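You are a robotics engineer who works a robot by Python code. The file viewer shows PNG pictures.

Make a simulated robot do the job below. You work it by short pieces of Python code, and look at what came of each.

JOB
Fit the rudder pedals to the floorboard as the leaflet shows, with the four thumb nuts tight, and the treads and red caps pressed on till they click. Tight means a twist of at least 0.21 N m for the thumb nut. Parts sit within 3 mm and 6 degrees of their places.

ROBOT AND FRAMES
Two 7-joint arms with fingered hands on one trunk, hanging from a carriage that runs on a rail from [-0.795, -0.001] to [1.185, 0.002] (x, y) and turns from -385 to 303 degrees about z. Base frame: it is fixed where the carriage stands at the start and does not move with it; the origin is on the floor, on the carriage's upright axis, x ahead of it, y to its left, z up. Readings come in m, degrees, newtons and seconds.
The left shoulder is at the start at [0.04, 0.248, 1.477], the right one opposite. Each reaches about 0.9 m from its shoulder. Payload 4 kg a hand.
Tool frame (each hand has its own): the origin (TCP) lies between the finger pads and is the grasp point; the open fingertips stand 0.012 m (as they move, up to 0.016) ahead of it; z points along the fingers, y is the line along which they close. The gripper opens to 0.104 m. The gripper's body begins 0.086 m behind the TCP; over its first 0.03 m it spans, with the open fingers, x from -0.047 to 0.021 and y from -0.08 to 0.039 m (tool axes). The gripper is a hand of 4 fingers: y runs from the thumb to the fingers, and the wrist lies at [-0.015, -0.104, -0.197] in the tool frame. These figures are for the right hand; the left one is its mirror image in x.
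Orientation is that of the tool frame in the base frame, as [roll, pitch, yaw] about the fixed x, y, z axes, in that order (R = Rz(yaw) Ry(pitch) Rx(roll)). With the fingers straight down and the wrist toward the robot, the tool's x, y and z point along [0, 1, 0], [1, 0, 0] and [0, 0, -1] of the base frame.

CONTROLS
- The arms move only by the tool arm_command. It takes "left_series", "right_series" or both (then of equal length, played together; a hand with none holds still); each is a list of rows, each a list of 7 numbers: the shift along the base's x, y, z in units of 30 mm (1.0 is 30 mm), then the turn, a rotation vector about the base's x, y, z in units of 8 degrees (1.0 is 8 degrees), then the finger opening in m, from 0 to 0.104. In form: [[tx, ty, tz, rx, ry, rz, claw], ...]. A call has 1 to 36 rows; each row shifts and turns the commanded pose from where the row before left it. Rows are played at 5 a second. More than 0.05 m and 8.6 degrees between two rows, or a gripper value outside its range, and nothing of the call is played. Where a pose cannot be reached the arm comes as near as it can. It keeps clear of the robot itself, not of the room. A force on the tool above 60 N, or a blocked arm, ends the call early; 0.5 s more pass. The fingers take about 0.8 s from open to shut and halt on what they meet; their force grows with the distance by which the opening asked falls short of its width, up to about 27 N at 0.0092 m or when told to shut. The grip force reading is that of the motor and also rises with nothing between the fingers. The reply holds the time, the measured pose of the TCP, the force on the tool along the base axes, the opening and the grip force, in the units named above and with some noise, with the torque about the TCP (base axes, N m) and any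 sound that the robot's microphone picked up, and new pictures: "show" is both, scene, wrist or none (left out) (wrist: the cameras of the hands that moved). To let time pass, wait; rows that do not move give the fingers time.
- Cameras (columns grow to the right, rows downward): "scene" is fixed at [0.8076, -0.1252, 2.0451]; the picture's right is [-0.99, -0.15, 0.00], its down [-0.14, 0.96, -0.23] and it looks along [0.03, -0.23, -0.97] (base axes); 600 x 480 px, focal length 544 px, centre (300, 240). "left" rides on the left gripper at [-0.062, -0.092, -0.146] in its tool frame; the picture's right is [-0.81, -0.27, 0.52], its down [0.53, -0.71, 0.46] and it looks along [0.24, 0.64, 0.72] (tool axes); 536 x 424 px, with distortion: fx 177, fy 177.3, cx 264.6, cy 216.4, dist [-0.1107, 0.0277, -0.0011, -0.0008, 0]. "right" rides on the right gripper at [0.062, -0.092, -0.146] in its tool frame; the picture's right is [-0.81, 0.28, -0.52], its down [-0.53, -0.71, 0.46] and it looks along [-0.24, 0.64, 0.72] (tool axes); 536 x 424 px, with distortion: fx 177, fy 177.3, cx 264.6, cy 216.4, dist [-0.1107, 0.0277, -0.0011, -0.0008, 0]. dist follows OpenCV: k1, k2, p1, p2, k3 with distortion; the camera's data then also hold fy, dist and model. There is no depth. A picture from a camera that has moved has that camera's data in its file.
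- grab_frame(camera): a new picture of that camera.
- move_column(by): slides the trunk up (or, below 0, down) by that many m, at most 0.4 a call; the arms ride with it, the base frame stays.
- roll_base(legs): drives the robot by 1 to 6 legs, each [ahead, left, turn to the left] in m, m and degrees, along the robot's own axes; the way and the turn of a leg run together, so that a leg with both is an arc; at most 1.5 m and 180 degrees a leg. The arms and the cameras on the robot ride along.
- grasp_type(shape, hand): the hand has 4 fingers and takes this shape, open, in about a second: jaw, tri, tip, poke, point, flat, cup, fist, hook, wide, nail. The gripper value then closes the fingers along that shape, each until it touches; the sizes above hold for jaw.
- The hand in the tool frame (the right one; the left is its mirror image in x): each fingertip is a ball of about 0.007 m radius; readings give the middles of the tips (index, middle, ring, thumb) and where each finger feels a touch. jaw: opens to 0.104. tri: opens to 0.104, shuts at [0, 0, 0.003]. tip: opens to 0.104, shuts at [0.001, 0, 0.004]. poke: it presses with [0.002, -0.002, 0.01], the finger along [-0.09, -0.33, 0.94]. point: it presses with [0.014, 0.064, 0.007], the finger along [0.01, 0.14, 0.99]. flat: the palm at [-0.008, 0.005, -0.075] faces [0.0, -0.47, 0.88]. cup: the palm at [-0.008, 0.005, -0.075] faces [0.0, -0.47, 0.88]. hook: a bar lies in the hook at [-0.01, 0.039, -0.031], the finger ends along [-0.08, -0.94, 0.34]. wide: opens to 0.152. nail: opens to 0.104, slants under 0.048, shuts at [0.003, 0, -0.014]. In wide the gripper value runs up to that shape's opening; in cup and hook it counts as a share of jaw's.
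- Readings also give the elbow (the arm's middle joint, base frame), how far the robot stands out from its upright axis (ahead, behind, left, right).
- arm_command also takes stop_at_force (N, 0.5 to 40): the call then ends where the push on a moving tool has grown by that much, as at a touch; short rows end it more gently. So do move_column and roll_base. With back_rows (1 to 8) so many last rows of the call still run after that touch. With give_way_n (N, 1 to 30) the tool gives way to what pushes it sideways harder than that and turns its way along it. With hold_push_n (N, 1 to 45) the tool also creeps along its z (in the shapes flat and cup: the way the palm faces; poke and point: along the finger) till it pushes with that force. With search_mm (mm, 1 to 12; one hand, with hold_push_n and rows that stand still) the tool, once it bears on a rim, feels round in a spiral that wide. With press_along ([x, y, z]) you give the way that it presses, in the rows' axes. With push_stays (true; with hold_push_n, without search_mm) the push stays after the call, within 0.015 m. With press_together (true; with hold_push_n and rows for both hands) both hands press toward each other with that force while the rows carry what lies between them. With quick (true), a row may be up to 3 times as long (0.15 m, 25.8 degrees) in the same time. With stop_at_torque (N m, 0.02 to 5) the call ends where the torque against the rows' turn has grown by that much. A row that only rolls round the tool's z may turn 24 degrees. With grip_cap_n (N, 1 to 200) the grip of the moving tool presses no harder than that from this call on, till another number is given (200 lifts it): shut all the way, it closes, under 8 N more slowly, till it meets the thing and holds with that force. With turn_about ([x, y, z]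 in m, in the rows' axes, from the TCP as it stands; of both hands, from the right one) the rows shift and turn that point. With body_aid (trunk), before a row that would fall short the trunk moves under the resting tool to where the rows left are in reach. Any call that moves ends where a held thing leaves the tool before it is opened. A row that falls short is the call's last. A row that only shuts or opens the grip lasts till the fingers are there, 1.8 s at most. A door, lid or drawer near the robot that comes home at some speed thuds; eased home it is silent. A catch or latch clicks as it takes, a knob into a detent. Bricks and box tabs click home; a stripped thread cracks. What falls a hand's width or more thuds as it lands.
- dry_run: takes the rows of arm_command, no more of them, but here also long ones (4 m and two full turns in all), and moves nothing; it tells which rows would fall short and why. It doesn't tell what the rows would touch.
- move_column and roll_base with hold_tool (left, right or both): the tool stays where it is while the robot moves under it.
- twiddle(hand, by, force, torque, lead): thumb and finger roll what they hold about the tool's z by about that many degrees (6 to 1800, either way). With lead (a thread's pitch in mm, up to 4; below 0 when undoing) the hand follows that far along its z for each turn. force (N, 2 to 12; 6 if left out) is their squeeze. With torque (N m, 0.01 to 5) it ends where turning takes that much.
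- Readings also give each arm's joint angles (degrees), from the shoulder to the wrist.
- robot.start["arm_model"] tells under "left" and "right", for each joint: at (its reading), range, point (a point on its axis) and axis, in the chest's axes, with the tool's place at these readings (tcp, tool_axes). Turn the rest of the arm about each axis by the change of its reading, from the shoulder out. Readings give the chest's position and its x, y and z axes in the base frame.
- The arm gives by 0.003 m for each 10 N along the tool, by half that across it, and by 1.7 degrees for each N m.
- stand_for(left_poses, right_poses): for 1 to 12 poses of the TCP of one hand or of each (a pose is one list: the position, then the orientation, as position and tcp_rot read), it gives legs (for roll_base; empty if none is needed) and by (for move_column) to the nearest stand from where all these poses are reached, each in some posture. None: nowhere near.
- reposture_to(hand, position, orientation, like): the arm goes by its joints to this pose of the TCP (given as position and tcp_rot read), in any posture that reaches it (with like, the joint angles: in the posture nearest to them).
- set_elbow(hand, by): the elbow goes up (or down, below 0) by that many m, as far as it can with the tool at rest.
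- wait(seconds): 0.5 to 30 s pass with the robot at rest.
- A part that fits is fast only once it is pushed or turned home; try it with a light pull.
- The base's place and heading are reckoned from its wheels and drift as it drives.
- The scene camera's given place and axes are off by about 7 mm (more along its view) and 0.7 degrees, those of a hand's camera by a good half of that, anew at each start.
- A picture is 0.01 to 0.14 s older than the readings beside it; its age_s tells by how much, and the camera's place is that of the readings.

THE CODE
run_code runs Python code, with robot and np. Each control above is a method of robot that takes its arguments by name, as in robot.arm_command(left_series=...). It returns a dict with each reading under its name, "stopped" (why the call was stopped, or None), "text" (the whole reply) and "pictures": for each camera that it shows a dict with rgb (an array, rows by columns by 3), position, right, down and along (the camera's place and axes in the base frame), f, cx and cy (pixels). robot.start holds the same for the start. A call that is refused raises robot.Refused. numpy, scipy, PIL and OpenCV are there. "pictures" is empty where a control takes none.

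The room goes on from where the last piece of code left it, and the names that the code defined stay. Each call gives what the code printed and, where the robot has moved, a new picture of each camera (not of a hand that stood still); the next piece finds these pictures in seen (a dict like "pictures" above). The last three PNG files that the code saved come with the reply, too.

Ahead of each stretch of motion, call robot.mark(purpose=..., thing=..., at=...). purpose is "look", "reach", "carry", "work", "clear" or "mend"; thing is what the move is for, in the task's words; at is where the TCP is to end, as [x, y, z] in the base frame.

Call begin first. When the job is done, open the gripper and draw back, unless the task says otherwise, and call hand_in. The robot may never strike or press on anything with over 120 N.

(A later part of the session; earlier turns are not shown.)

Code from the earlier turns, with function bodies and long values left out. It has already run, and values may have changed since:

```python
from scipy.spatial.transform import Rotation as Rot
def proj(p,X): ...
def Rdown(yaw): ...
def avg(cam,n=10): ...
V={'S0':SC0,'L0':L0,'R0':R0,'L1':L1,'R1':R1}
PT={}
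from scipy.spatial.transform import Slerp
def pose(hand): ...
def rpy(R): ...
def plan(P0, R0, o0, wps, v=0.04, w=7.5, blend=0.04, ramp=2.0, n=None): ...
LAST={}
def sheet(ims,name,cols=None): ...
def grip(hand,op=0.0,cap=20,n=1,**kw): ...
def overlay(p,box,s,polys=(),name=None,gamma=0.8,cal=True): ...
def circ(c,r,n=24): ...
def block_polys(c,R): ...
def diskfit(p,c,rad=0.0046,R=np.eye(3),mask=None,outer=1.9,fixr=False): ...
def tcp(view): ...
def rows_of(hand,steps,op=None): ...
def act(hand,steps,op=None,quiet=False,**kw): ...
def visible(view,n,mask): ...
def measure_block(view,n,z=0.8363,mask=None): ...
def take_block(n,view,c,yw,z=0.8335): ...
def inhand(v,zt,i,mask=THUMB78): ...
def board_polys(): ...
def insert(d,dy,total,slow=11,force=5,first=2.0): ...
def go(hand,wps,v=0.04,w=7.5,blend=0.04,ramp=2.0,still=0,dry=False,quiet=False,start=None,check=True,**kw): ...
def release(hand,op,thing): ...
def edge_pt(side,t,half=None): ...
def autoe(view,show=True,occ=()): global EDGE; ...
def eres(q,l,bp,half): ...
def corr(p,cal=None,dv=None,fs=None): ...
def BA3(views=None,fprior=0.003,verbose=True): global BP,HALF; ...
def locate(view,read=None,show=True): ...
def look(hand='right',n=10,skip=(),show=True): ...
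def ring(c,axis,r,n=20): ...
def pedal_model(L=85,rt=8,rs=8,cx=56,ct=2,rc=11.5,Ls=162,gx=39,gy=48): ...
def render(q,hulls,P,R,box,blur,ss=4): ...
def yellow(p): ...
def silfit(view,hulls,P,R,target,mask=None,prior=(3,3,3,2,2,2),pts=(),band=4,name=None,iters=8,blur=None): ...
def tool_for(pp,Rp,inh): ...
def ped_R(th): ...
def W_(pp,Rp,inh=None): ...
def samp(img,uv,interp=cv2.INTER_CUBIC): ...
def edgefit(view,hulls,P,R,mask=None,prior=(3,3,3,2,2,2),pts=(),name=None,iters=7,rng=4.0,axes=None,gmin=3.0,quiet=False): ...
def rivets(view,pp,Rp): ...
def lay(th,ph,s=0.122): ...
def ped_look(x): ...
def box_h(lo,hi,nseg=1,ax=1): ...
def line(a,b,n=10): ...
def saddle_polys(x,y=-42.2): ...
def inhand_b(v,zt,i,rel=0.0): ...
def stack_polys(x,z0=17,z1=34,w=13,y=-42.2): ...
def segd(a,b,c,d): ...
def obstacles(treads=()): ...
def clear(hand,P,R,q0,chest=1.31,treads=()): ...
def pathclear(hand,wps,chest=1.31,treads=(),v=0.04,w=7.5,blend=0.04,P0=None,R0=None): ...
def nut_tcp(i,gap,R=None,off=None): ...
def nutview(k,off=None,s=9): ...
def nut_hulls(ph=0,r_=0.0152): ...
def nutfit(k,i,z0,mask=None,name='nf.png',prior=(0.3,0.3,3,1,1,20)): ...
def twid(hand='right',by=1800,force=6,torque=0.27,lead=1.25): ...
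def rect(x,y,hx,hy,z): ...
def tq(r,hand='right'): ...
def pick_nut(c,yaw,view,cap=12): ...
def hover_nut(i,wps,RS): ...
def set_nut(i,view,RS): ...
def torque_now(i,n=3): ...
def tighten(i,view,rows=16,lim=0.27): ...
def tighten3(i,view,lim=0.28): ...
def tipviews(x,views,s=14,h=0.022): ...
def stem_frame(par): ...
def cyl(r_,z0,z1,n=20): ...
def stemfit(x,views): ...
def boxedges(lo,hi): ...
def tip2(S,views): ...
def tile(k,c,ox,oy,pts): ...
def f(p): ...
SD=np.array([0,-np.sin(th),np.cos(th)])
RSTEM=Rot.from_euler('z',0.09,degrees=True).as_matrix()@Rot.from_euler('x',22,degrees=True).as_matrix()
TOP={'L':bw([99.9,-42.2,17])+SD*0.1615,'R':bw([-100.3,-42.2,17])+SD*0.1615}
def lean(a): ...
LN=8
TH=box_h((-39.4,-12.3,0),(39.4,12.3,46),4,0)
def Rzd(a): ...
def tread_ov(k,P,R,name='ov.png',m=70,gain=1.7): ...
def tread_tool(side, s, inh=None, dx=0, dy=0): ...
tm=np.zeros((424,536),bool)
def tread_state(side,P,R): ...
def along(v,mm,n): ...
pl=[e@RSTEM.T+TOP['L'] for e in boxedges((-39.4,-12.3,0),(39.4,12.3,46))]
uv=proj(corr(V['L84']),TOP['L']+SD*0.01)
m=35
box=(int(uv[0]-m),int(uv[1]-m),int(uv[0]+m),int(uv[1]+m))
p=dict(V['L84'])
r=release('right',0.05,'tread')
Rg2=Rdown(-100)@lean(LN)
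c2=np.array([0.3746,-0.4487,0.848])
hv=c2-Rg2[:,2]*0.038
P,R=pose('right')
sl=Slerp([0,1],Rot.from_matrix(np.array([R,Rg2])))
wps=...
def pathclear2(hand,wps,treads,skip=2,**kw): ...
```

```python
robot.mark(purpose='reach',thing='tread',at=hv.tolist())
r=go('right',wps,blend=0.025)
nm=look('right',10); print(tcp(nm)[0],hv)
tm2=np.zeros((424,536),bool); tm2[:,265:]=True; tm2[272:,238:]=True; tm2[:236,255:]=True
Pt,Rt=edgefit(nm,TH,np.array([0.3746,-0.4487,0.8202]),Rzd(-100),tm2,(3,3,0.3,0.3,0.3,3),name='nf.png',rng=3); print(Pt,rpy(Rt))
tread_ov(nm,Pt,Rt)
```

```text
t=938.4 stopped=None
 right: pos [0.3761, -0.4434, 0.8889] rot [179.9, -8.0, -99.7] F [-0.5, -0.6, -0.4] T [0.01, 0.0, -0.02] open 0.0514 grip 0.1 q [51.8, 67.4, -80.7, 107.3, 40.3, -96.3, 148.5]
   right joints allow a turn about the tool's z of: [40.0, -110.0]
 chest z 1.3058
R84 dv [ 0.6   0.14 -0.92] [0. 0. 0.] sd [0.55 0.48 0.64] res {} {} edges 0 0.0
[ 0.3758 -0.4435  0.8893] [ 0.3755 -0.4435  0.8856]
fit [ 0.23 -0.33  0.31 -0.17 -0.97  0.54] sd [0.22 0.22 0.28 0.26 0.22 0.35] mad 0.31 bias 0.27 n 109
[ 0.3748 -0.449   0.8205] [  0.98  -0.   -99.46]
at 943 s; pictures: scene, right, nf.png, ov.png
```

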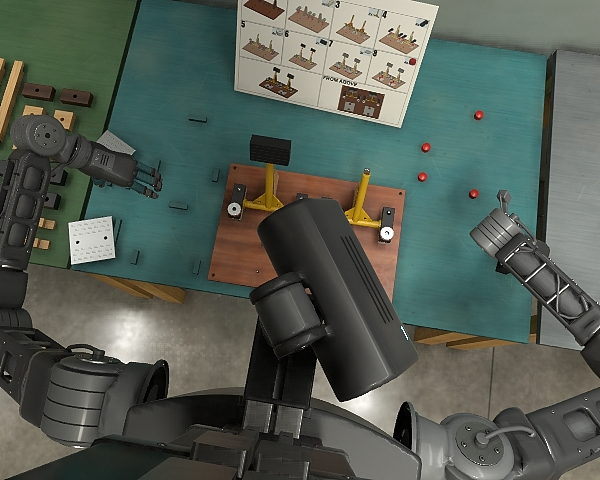

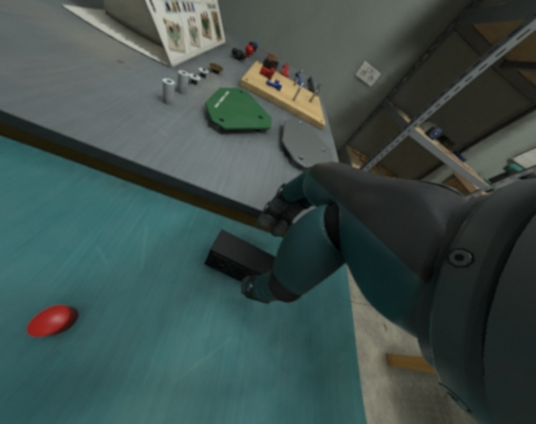

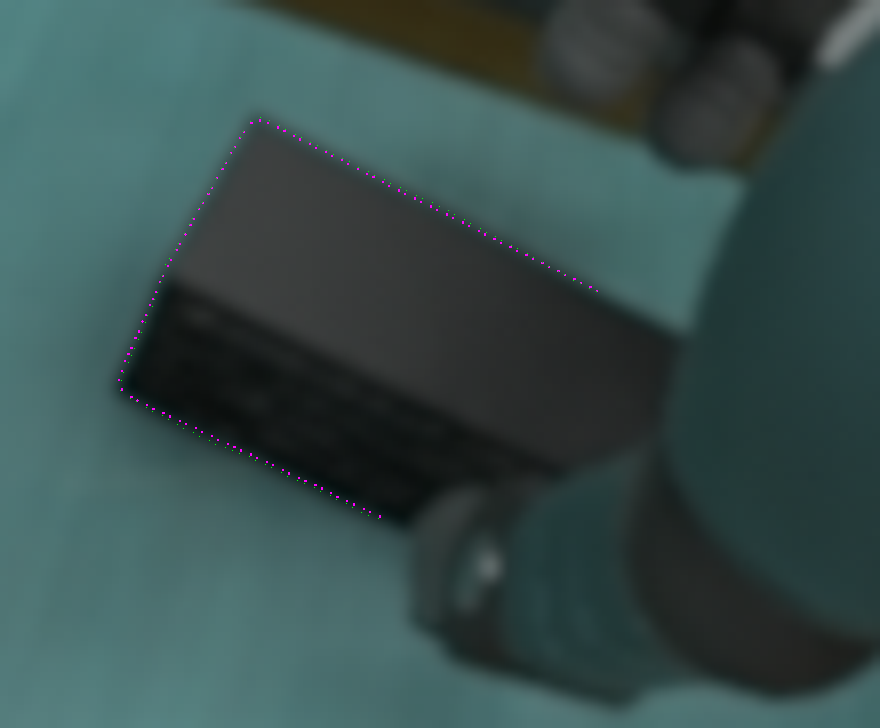

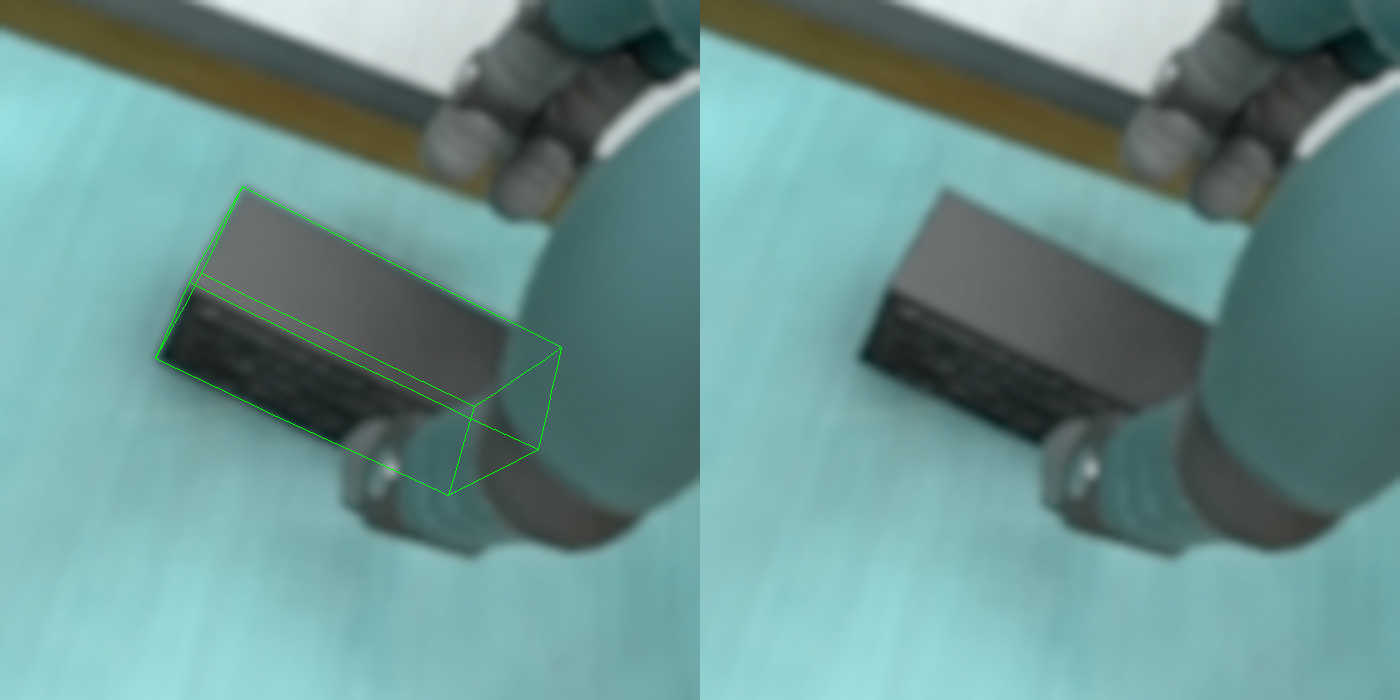

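```python
Rg2=Rdown(-99.8)@lean(LN); c=np.array([0.3747,-0.4488,0.848])+Rg2[:,1]*0.0006-Rg2[:,0]*0.0003
robot.mark(purpose='reach',thing='tread',at=c.tolist())
r=go('right',[(c-Rg2[:,2]*0.02,Rg2,0.046),(c,Rg2,0.046)],v=0.008,w=2,ramp=1,blend=0.005,start='R84',stop_at_force=4)
if not r['stopped']:
    r=grip('right',0.0,24,n=3)
    nm=look('right',8); P,R=tcp(nm); print(P,rpy(R))
    Pt=np.array([0.3747,-0.4488,0.8202]); Rt=Rzd(-99.8)
    INH=(R.T@(Pt-P),R.T@Rt); print(INH[0]*1000)
    Pf,Rf=edgefit(nm,TH,P+R@INH[0],R@INH[1],tm,(1.5,1.5,0.7,2,1.5,2),name='nf.png',rng=2.5,axes=R@INH[1]); print((R.T@(Pf-P)*1000).round(2))
    tread_ov(nm,Pt,Rt)
```

```text
t=945.9 stopped=None
 right: pos [0.3736, -0.4513, 0.8481] rot [179.8, -8.1, -99.7] F [0.2, -0.2, -0.2] T [0.02, -0.01, -0.02] open 0.045 grip 0.1 q [50.2, 63.5, -83.4, 100.7, 38.2, -91.7, 149.7]
   right joints allow a turn about the tool's z of: [40.0, -110.0]
 chest z 1.3068
t=948.3 stopped=None
 right: pos [0.3737, -0.451, 0.8485] rot [179.8, -8.1, -99.7] F [-0.5, -0.2, -0.6] T [0.01, 0.05, 0.0] open 0.02 grip 24.2 q [50.2, 63.5, -83.4, 100.8, 38.1, -91.8, 149.7]
   left_mean force: [0.06, 0.02, -0.01]
   right_mean force: [0.01, 0.11, -0.02]
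   right_touch: [[0.0093, 0.0119, 0.0049], [-0.01, 0.0121, 0.0035], -, [0.0004, -0.0146, 0.0033]]
   right joints allow a turn about the tool's z of: [40.0, -110.0]
 chest z 1.3068
[[0.0102, 0.0166, 0.0045], [-0.01, 0.0172, 0.003], [-0.0255, -0.0066, -0.064], [-0.0001, -0.0183, 0.0021]]
R85 dv [ 0.05 -0.52  0.45] [0. 0. 0.] sd [0.48 0.53 0.52] res {} {} edges 0 0.0
[ 0.3737 -0.4507  0.8483] [179.98  -8.05 -99.64]
[-5.9752 -0.7019 27.4872]
fit [0.86 1.04 0.39 4.54 0.52 0.43] sd [0.38 0.29 0.55 0.57 0.48 0.61] mad 0.07 bias 0.01 n 88
[-5.06 -1.74 27.22]
at 952 s; pictures: scene, right, nf.png, ov.png
```

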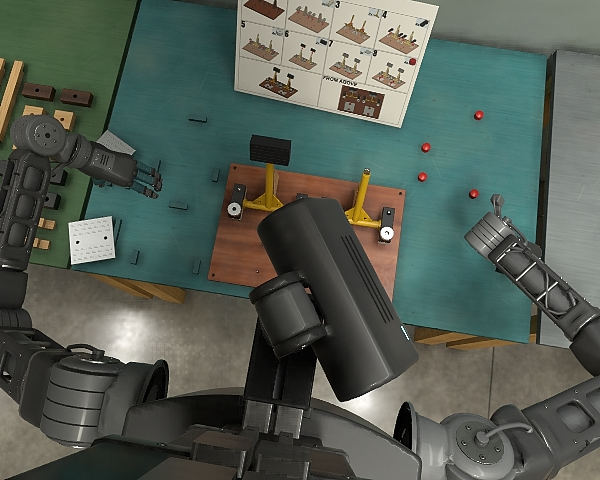

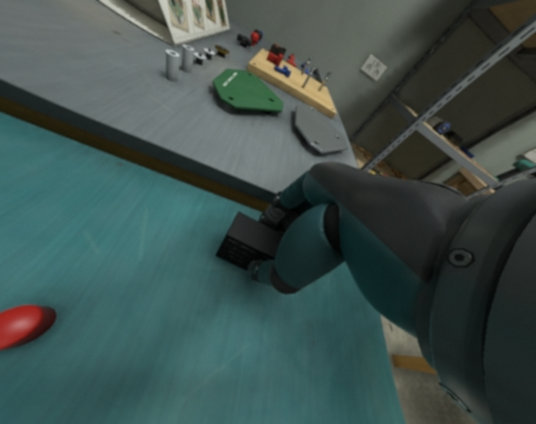

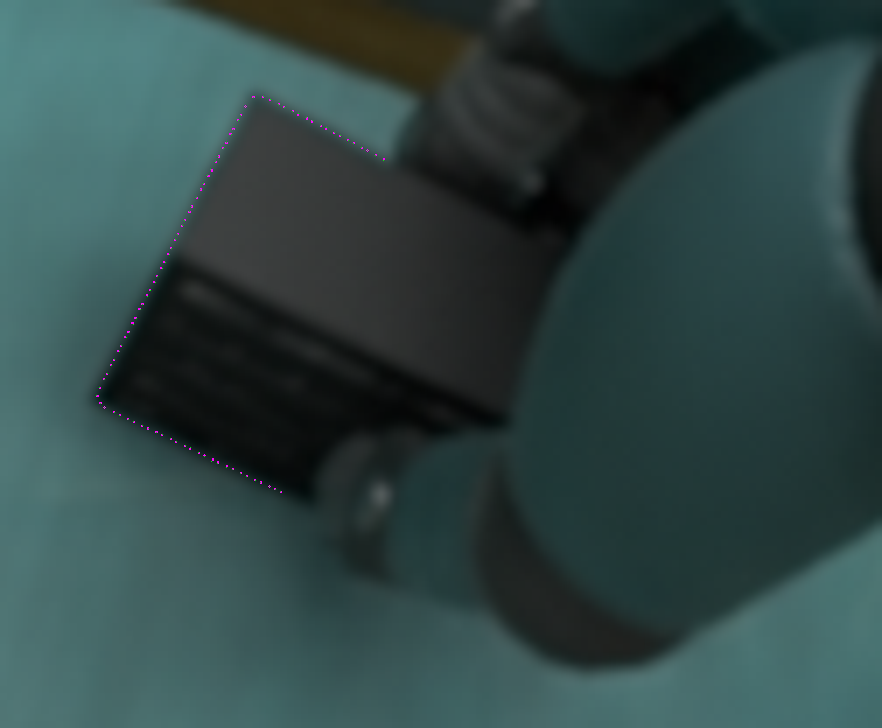

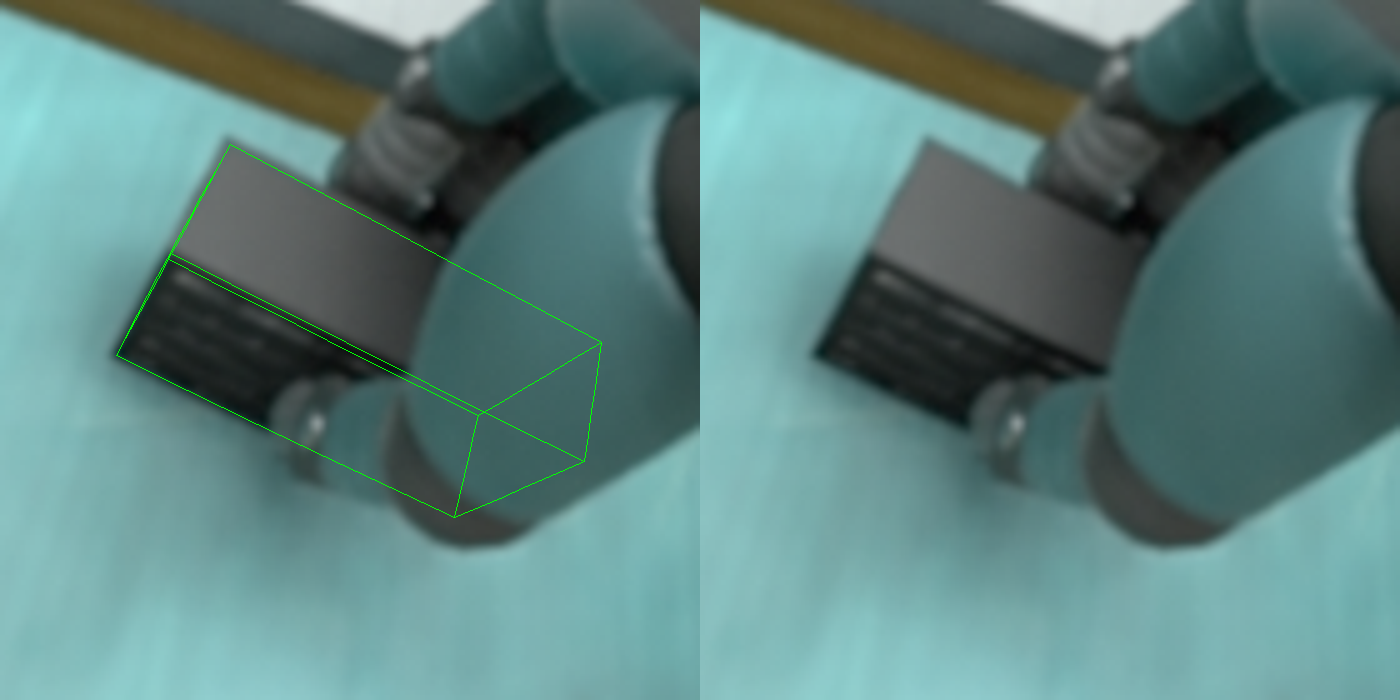

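```python
INH=(np.array([-0.0054,-0.0004,0.0274]),INH[1])
hv,Rh=tread_tool('R',0.020); up,_=tread_tool('R',0.05)
P,R=pose('right'); sl=Slerp([0,1],Rot.from_matrix(np.array([R,Rh])))
wps=[(P+[0.003,0,0.05],None,None),([0.56,-0.52,1.05],sl(0.6).as_matrix(),None),(up+[-0.012,0,0.006],Rh,None),(hv,Rh,None)]
pathclear2('right',wps,('L',),blend=0.03,v=0.03,w=6.5)
robot.mark(purpose='carry',thing='tread',at=hv.tolist())
r=go('right',wps,v=0.03,w=6.5,blend=0.03); print(r['right_fingertips'])
nm=look('right',12); P,R=tcp(nm); print(P,hv,rpy(R),rpy(Rh))
Pf,Rf=edgefit(nm,TH,P+R@INH[0],R@INH[1],tm,(1.5,1.5,0.7,2,1.5,2),name='nf.png',rng=2.5,axes=R@INH[1]); print((R.T@(Pf-P)*1000).round(2))
tread_state('R',P,R)
V['L85']=avg('left',6); V['S85']=avg('scene',6)
pl=[e@(R@INH[1]).T+P+R@INH[0] for e in boxedges((-39.4,-12.3,0),(39.4,12.3,46))]+[circ([0,0,z],0.008)@RSTEM.T+TOP['R'] for z in (0,-0.02,-0.05,-0.08)]
ims=[]
for k in (nm,'S85'):
    uv=proj(corr(V[k]),TOP['R']+SD*0.02); m=50 if k==nm else 40; box=(int(uv[0]-m),int(uv[1]-m),int(uv[0]+m),int(uv[1]+m))
    p=dict(V[k]); p['rgb']=np.clip(p['rgb']*1.6,0,255)
    ims+=[overlay(p,box,280/m,pl),overlay(p,box,280/m)]
sheet(ims,'sh2.png',2)
```

```text
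['220 fore/stemR j15', '222 fore/stemR j10', '224 fore/stemR j9', '220 cam/stemR j12', '208 cam/stemR j15', '196 cam/stemR j17', '187 cam/stemR j19', '182 cam/stemR j20', '181 cam/stemR j22', '172 thumb/stemR j23', '156 thumb/stemR j25', '142 thumb/stemR j27', '126 thumb/stemR j28', '107 thumb/stemR j30', '91 thumb/stemR j32', '76 thumb/stemR j33', '65 thumb/stemR j35', '57 fing/stemR j36', '47 fing/stemR j37', '32 fing/stemR j38', '26 thumb/stemR j38']
t=959.8 stopped=None
 right: pos [0.7343, -0.547, 1.0411] rot [-158.0, -7.6, -3.2] F [0.3, 0.0, -0.9] T [-0.02, 0.01, 0.03] open 0.0201 grip 23.8 q [73.0, 35.5, -75.4, 95.8, 67.1, -81.9, 62.1]
   right_touch: [[0.0078, 0.0117, 0.0041], [-0.01, 0.0132, 0.0025], -, [-0.0007, -0.0136, 0.0023]]
   right joints allow a turn about the tool's z of: [110.0, -130.0]
 chest z 1.3064
[[0.0084, 0.0154, 0.004], [-0.01, 0.0172, 0.003], [-0.0249, -0.0036, -0.0658], [-0.0009, -0.0183, 0.0021]]
R86 dv [ 0.57 -0.25 -1.19] [-0.01 -0.    0.03] sd [0.33 0.25 0.24] res {} {'pinR1': 0.7, 'pinR2': 0.4} edges 31 0.12
[ 0.7335 -0.5469  1.041 ] [ 0.7328 -0.5474  1.0416] [-158.     -7.61   -3.14] [-157.82   -7.52   -2.8 ]
fit [-0.47  1.59  0.16  3.49  1.06 -0.22] sd [0.25 0.27 0.54 0.46 0.31 0.47] mad 0.07 bias 0.03 n 87
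[-5.84 -1.99 27.18]
tread vs stem end (mm) [ 0.7  0.2 19.3] deg [-0.2 -0.2 -0.3]
at 971 s; pictures: scene, right, nf.png, sh2.png
```

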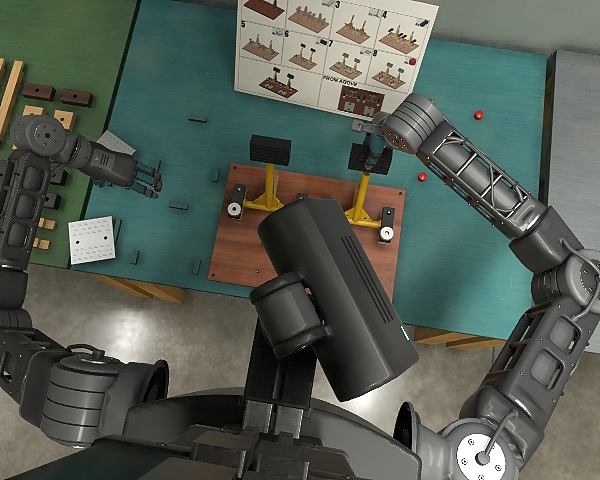

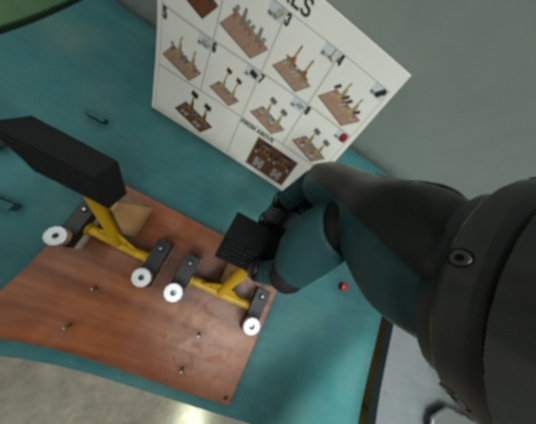

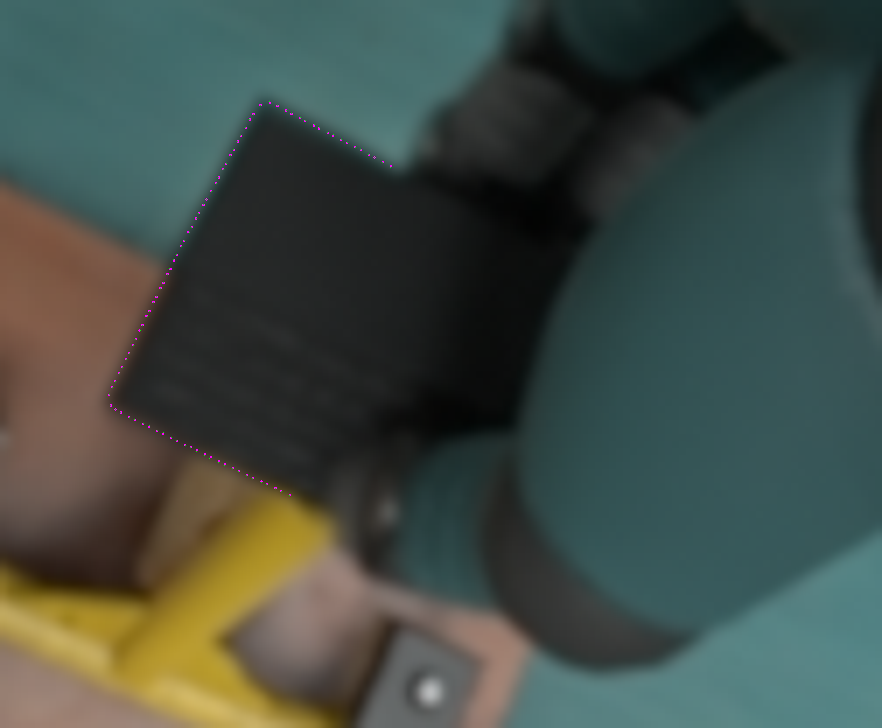

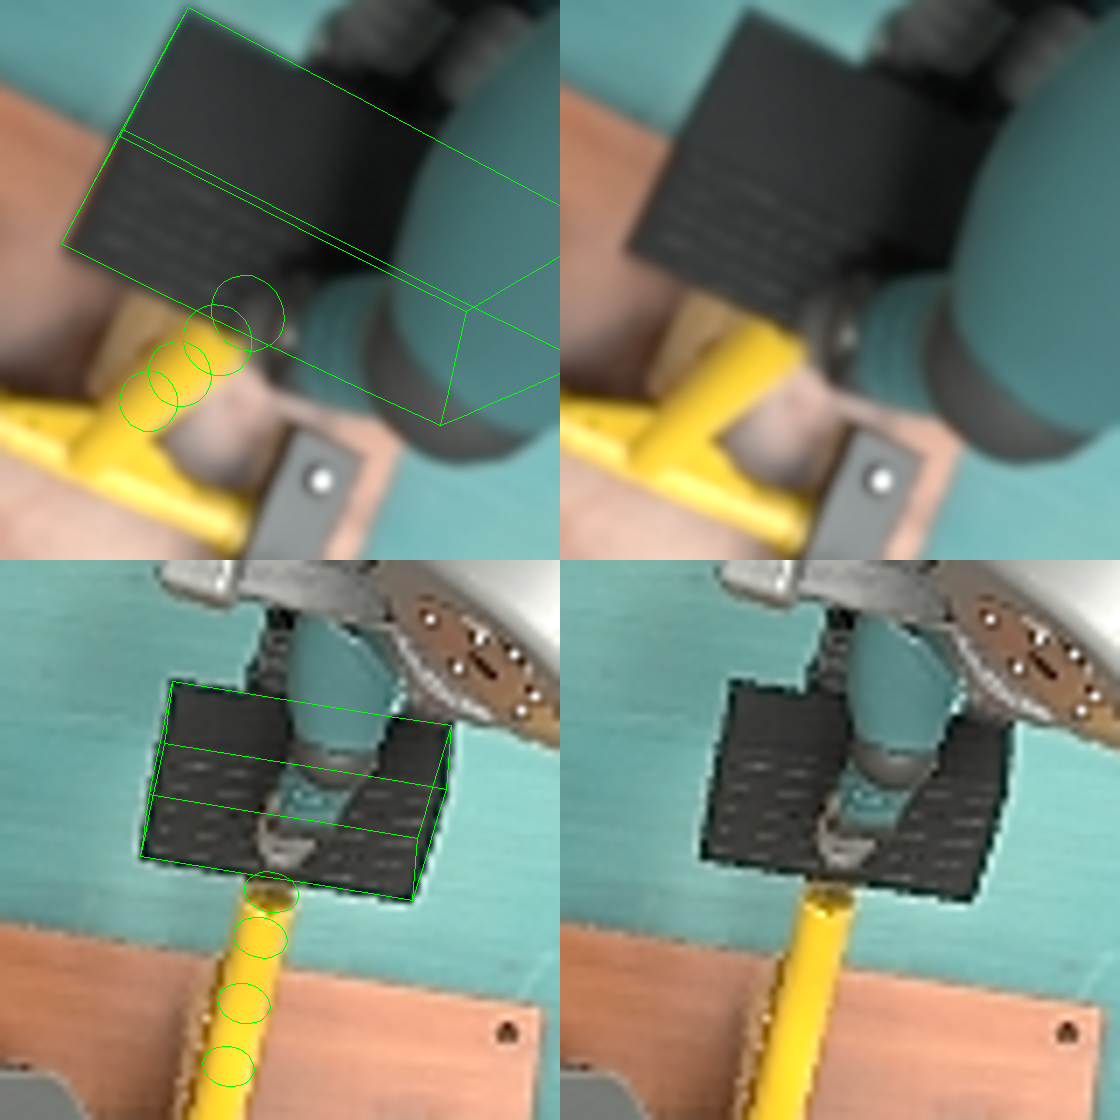

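```python
INH=(np.array([-0.0060,-0.0008,0.0274]),INH[1])
p1,Rh=tread_tool('R',0.016); p2,_=tread_tool('R',-0.002)
robot.mark(purpose='work',thing='tread',at=tread_tool('R',0)[0].tolist())
r=go('right',[(p1,Rh,None),(p2,Rh,None)],v=0.002,w=1,ramp=1,blend=0.001,start='R86',stop_at_force=5)
d=tread_state('R',*pose('right')); print(RSTEM.T@np.array(r['right_force']))
if d[2]<5:
    r=act('right',along(-SD,0.9,12),stop_at_force=17)
    tread_state('R',*pose('right')); print(RSTEM.T@np.array(r['right_force']))
```

```text
t=974.2 stopped=None
 right: pos [0.7334, -0.5407, 1.0233] rot [-157.7, -7.6, -2.8] F [-0.3, -2.5, 2.3] T [-0.08, 0.01, -0.01] open 0.0157 grip 24.6 q [71.2, 36.0, -76.1, 96.6, 65.9, -80.7, 62.3]
   right_touch: [[0.0081, 0.0122, 0.0031], [-0.0071, 0.012, 0.0038], -, [-0.0002, -0.0142, 0.0028]]
   right joints allow a turn about the tool's z of: [120.0, -140.0]
   heard: snap
 chest z 1.3064
tread vs stem end (mm) [-0.2  0.1  1.4] deg [ 0.1 -0.1  0.1]
[-0.3039 -1.4559  3.0689]
t=977.5 stopped=None
 right: pos [0.7325, -0.5418, 1.022] rot [-158.1, -7.7, -2.8] F [-0.6, -2.3, 17.8] T [0.04, 0.02, -0.03] open 0.0154 grip 23.9 q [70.9, 36.0, -76.0, 96.9, 65.4, -80.3, 62.6]
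   right_touch: [[0.0068, 0.011, 0.0037], [-0.0102, 0.0108, 0.0031], -, [0.0009, -0.0151, 0.003]]
   right joints allow a turn about the tool's z of: [120.0, -140.0]
 chest z 1.3062
tread vs stem end (mm) [ 0.8 -2.   0. ] deg [-0.3 -0.1  0.1]
[-0.6036  4.5364 17.3651]
at 978 s; pictures: scene, right
```

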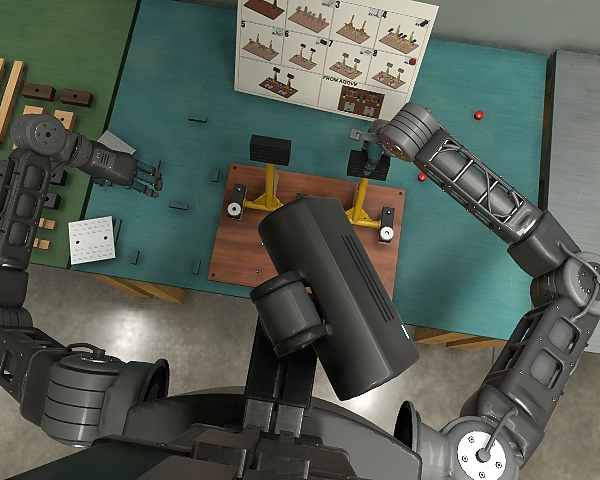

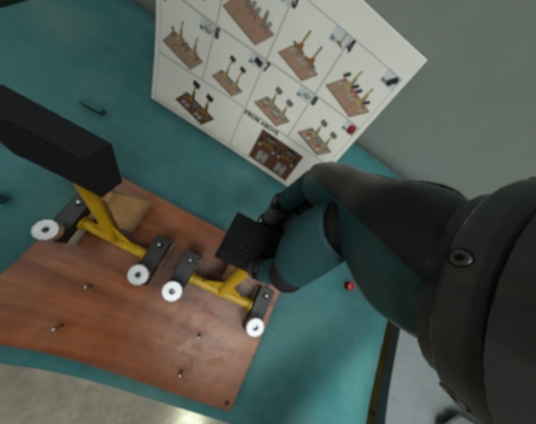

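```python
r=act('right',along(SD,3.0,4)+along(SD,1.2,2)+[(0,0,0)]*2)
tread_state('R',*pose('right')); Fp=RSTEM.T@np.array(r['right_mean force']); print(Fp)
if Fp[2]<-3:
    r=release('right',0.05,'tread')
    nm=look('right',8)
    pl=[e@RSTEM.T+TOP[s_] for s_ in 'LR' for e in boxedges((-39.4,-12.3,0),(39.4,12.3,46))]
    p=dict(V[nm]); p['rgb']=np.clip(p['rgb']*1.5,0,255); overlay(p,(0,60,340,360),3.5,pl,'ov.png')
```

```text
t=981.8 stopped=None
 right: pos [0.7337, -0.5393, 1.0248] rot [-157.6, -7.1, -2.9] F [-0.4, 0.9, -4.3] T [-0.06, 0.04, -0.11] open 0.0154 grip 24.6 q [71.3, 35.7, -75.9, 96.5, 65.7, -81.3, 62.4]
   left_mean force: [0.42, 0.26, -0.08]
   right_mean force: [-0.29, 0.55, -3.09]
   right_touch: [[0.0091, 0.0117, 0.0041], [-0.0093, 0.0123, 0.004], -, [0.0003, -0.0143, 0.0025]]
   right joints allow a turn about the tool's z of: [110.0, -130.0]
 chest z 1.3062
tread vs stem end (mm) [-0.9  0.9  0.8] deg [ 0.2  0.3 -0.2]
[-0.2891 -0.6472 -3.0712]
released [0.7335, -0.5421, 1.0268] 0.0497 [-0.6, -0.2, 0.5] []
R87 dv [ 0.4   0.64 -0.94] [ 0.01 -0.02  0.04] sd [0.31 0.28 0.25] res {} {'pinR1': 0.8, 'pinR2': 0.2, 'pinL1': -0.3} edges 30 0.15
at 987 s; pictures: scene, right, ov.png
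```

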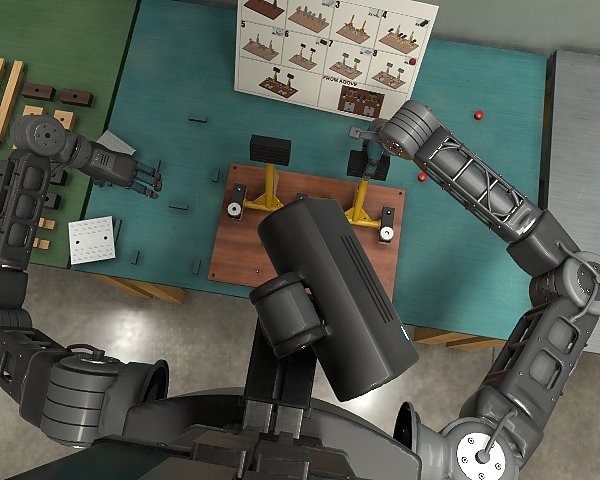

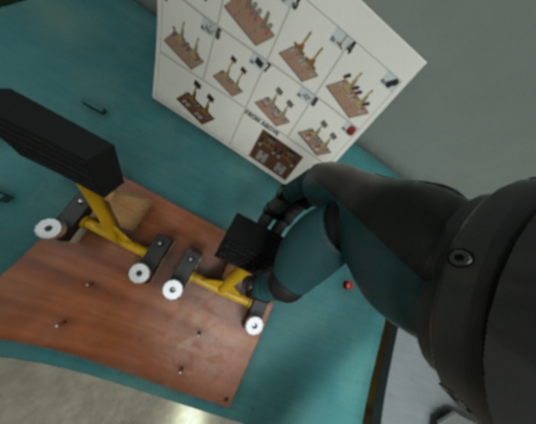

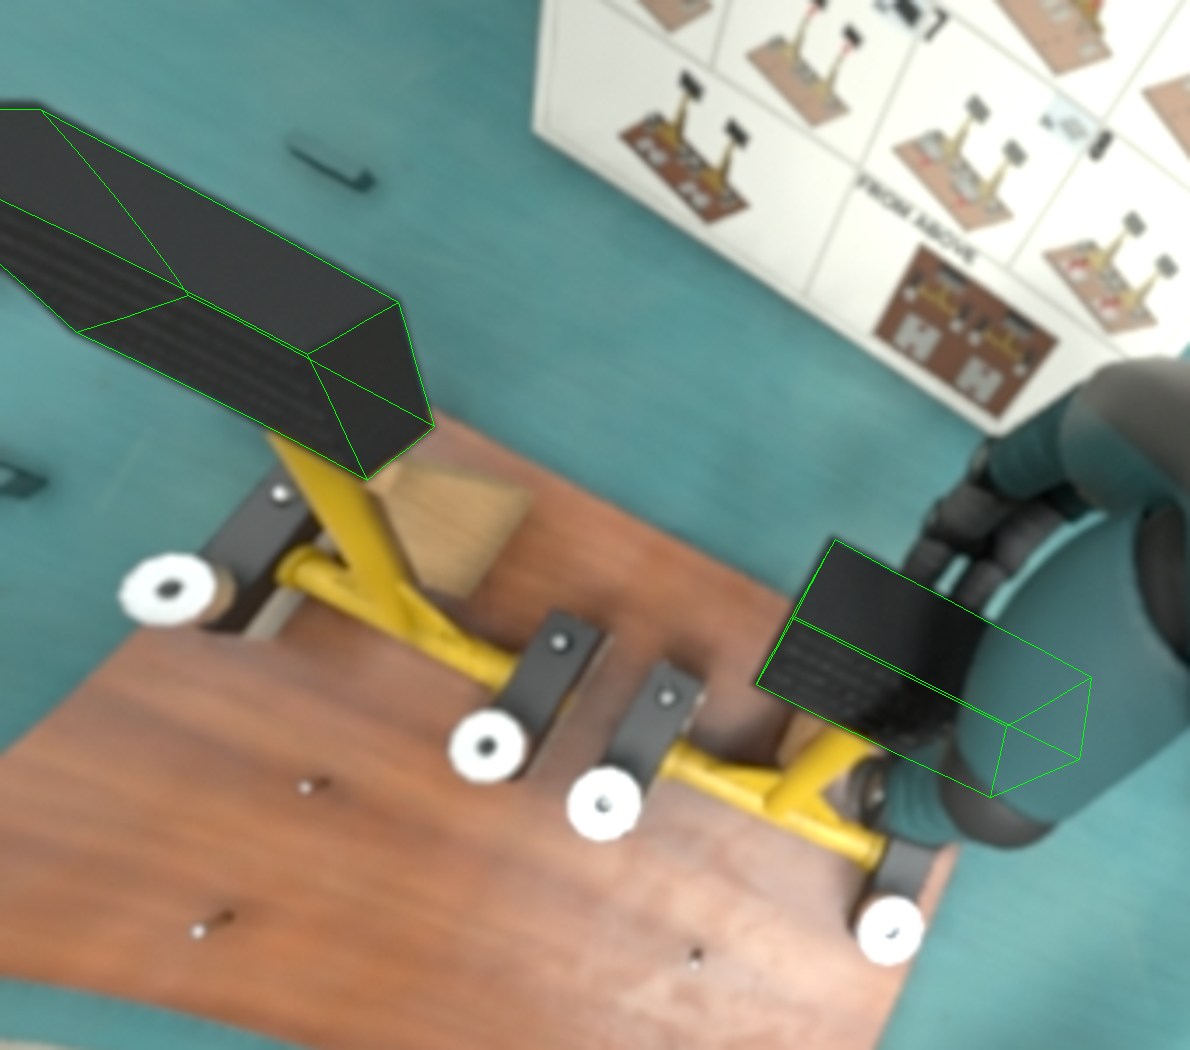

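```python
V['L88']=avg('left',12); V['S88']=avg('scene',8)
p=dict(V['L88']); overlay(p,(0,0,536,424),2.5,[PT['h2a'],PT['h2b']],'a.png')
sheet([overlay(V['S0'],(55,115,155,280),6),overlay(V['S88'],(55,115,155,280),6),overlay(V['R83'],(0,120,100,220),8,gamma=0.7)],'b.png')
p=dict(V['L3']); overlay(p,(0,0,536,424),2.5,[PT['h2a'],PT['h2b']],'c.png')
```

```text
at 997 s; pictures: a.png, c.png
```

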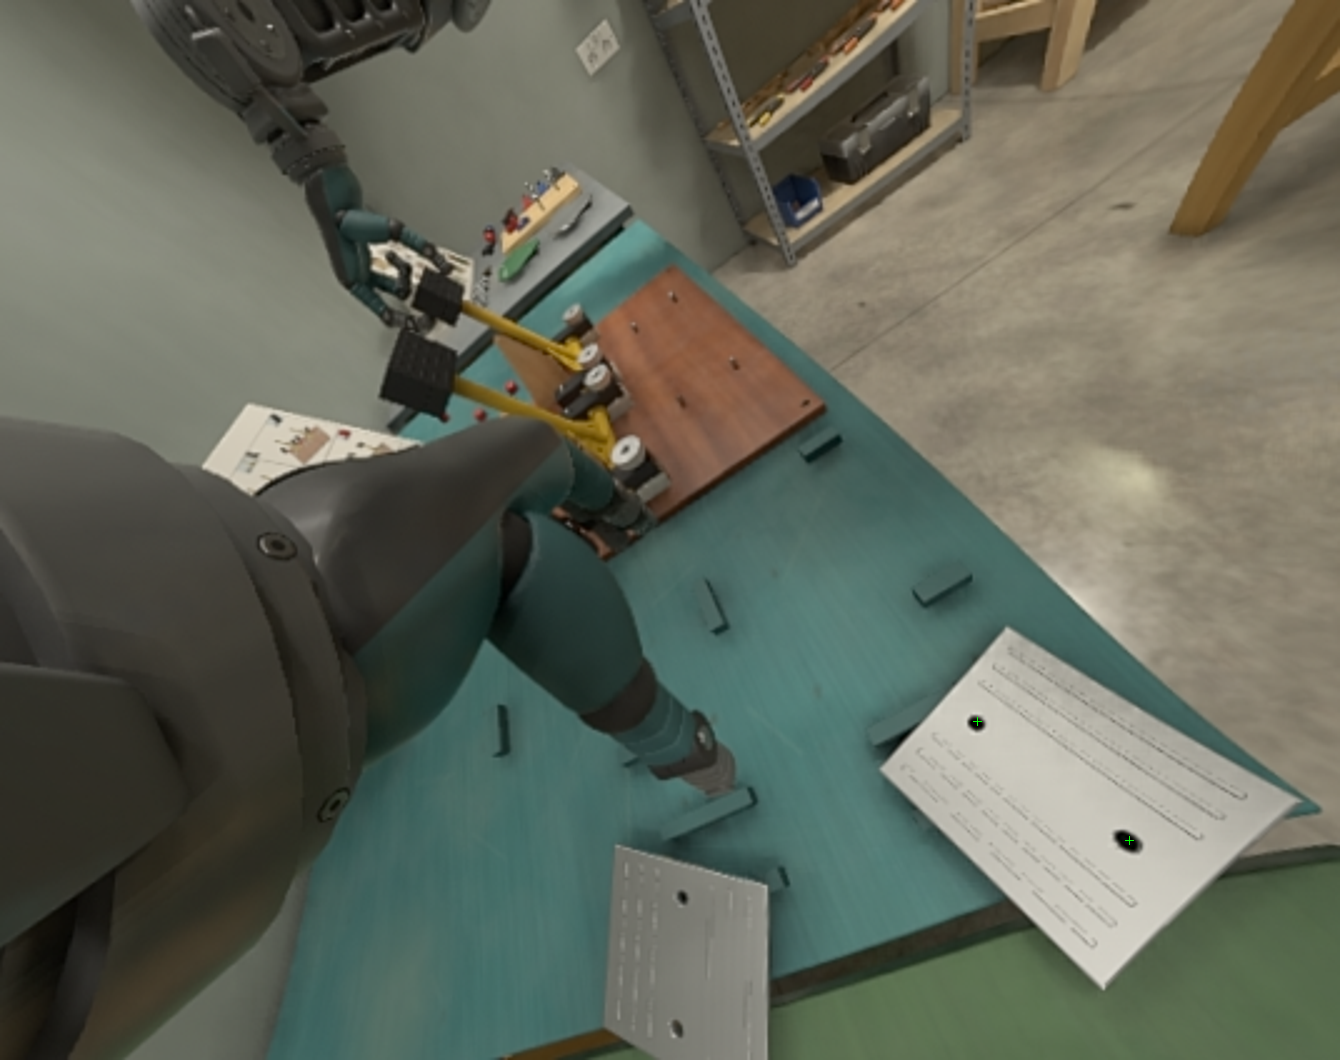

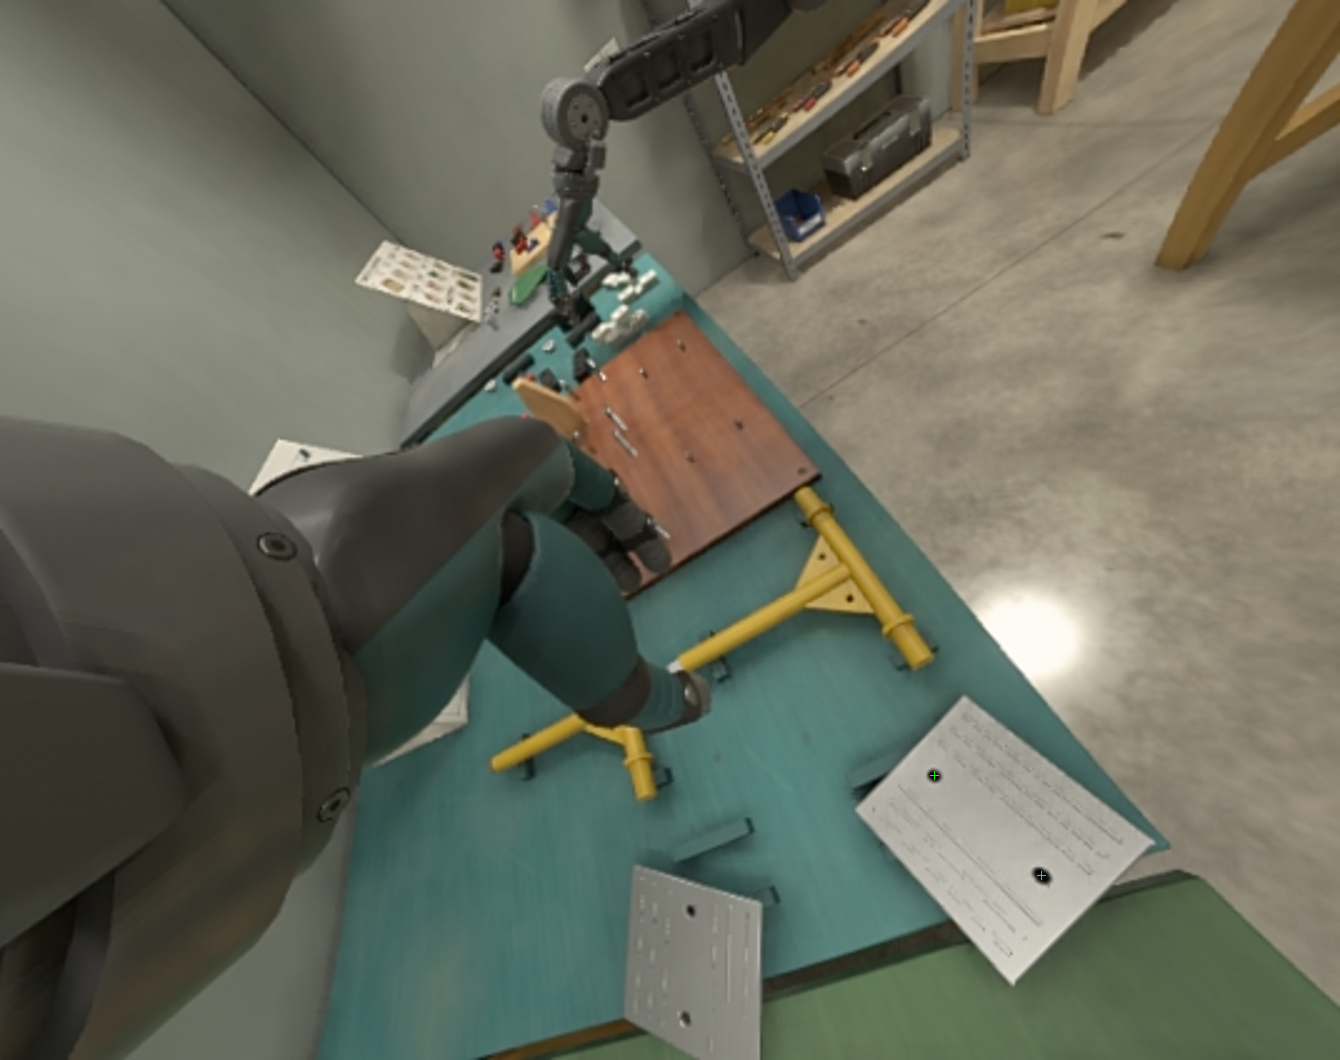

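```python
sheet([overlay(V['S0'],(60,120,150,275),6),overlay(V['R83'],(0,120,100,220),8,gamma=0.7)],'b2.png')
sheet([overlay(V['R71'],(100,40,220,130),7,gamma=0.6),overlay(V['R74'],(0,0,160,130),5.5,gamma=0.6)],'b3.png')
sheet([overlay(V['L88'],(230,305,330,424),7),overlay(V['L3'],(230,315,330,424),7)],'b4.png')
```

```text
at 997 s; pictures: b2.png, b3.png, b4.png
```

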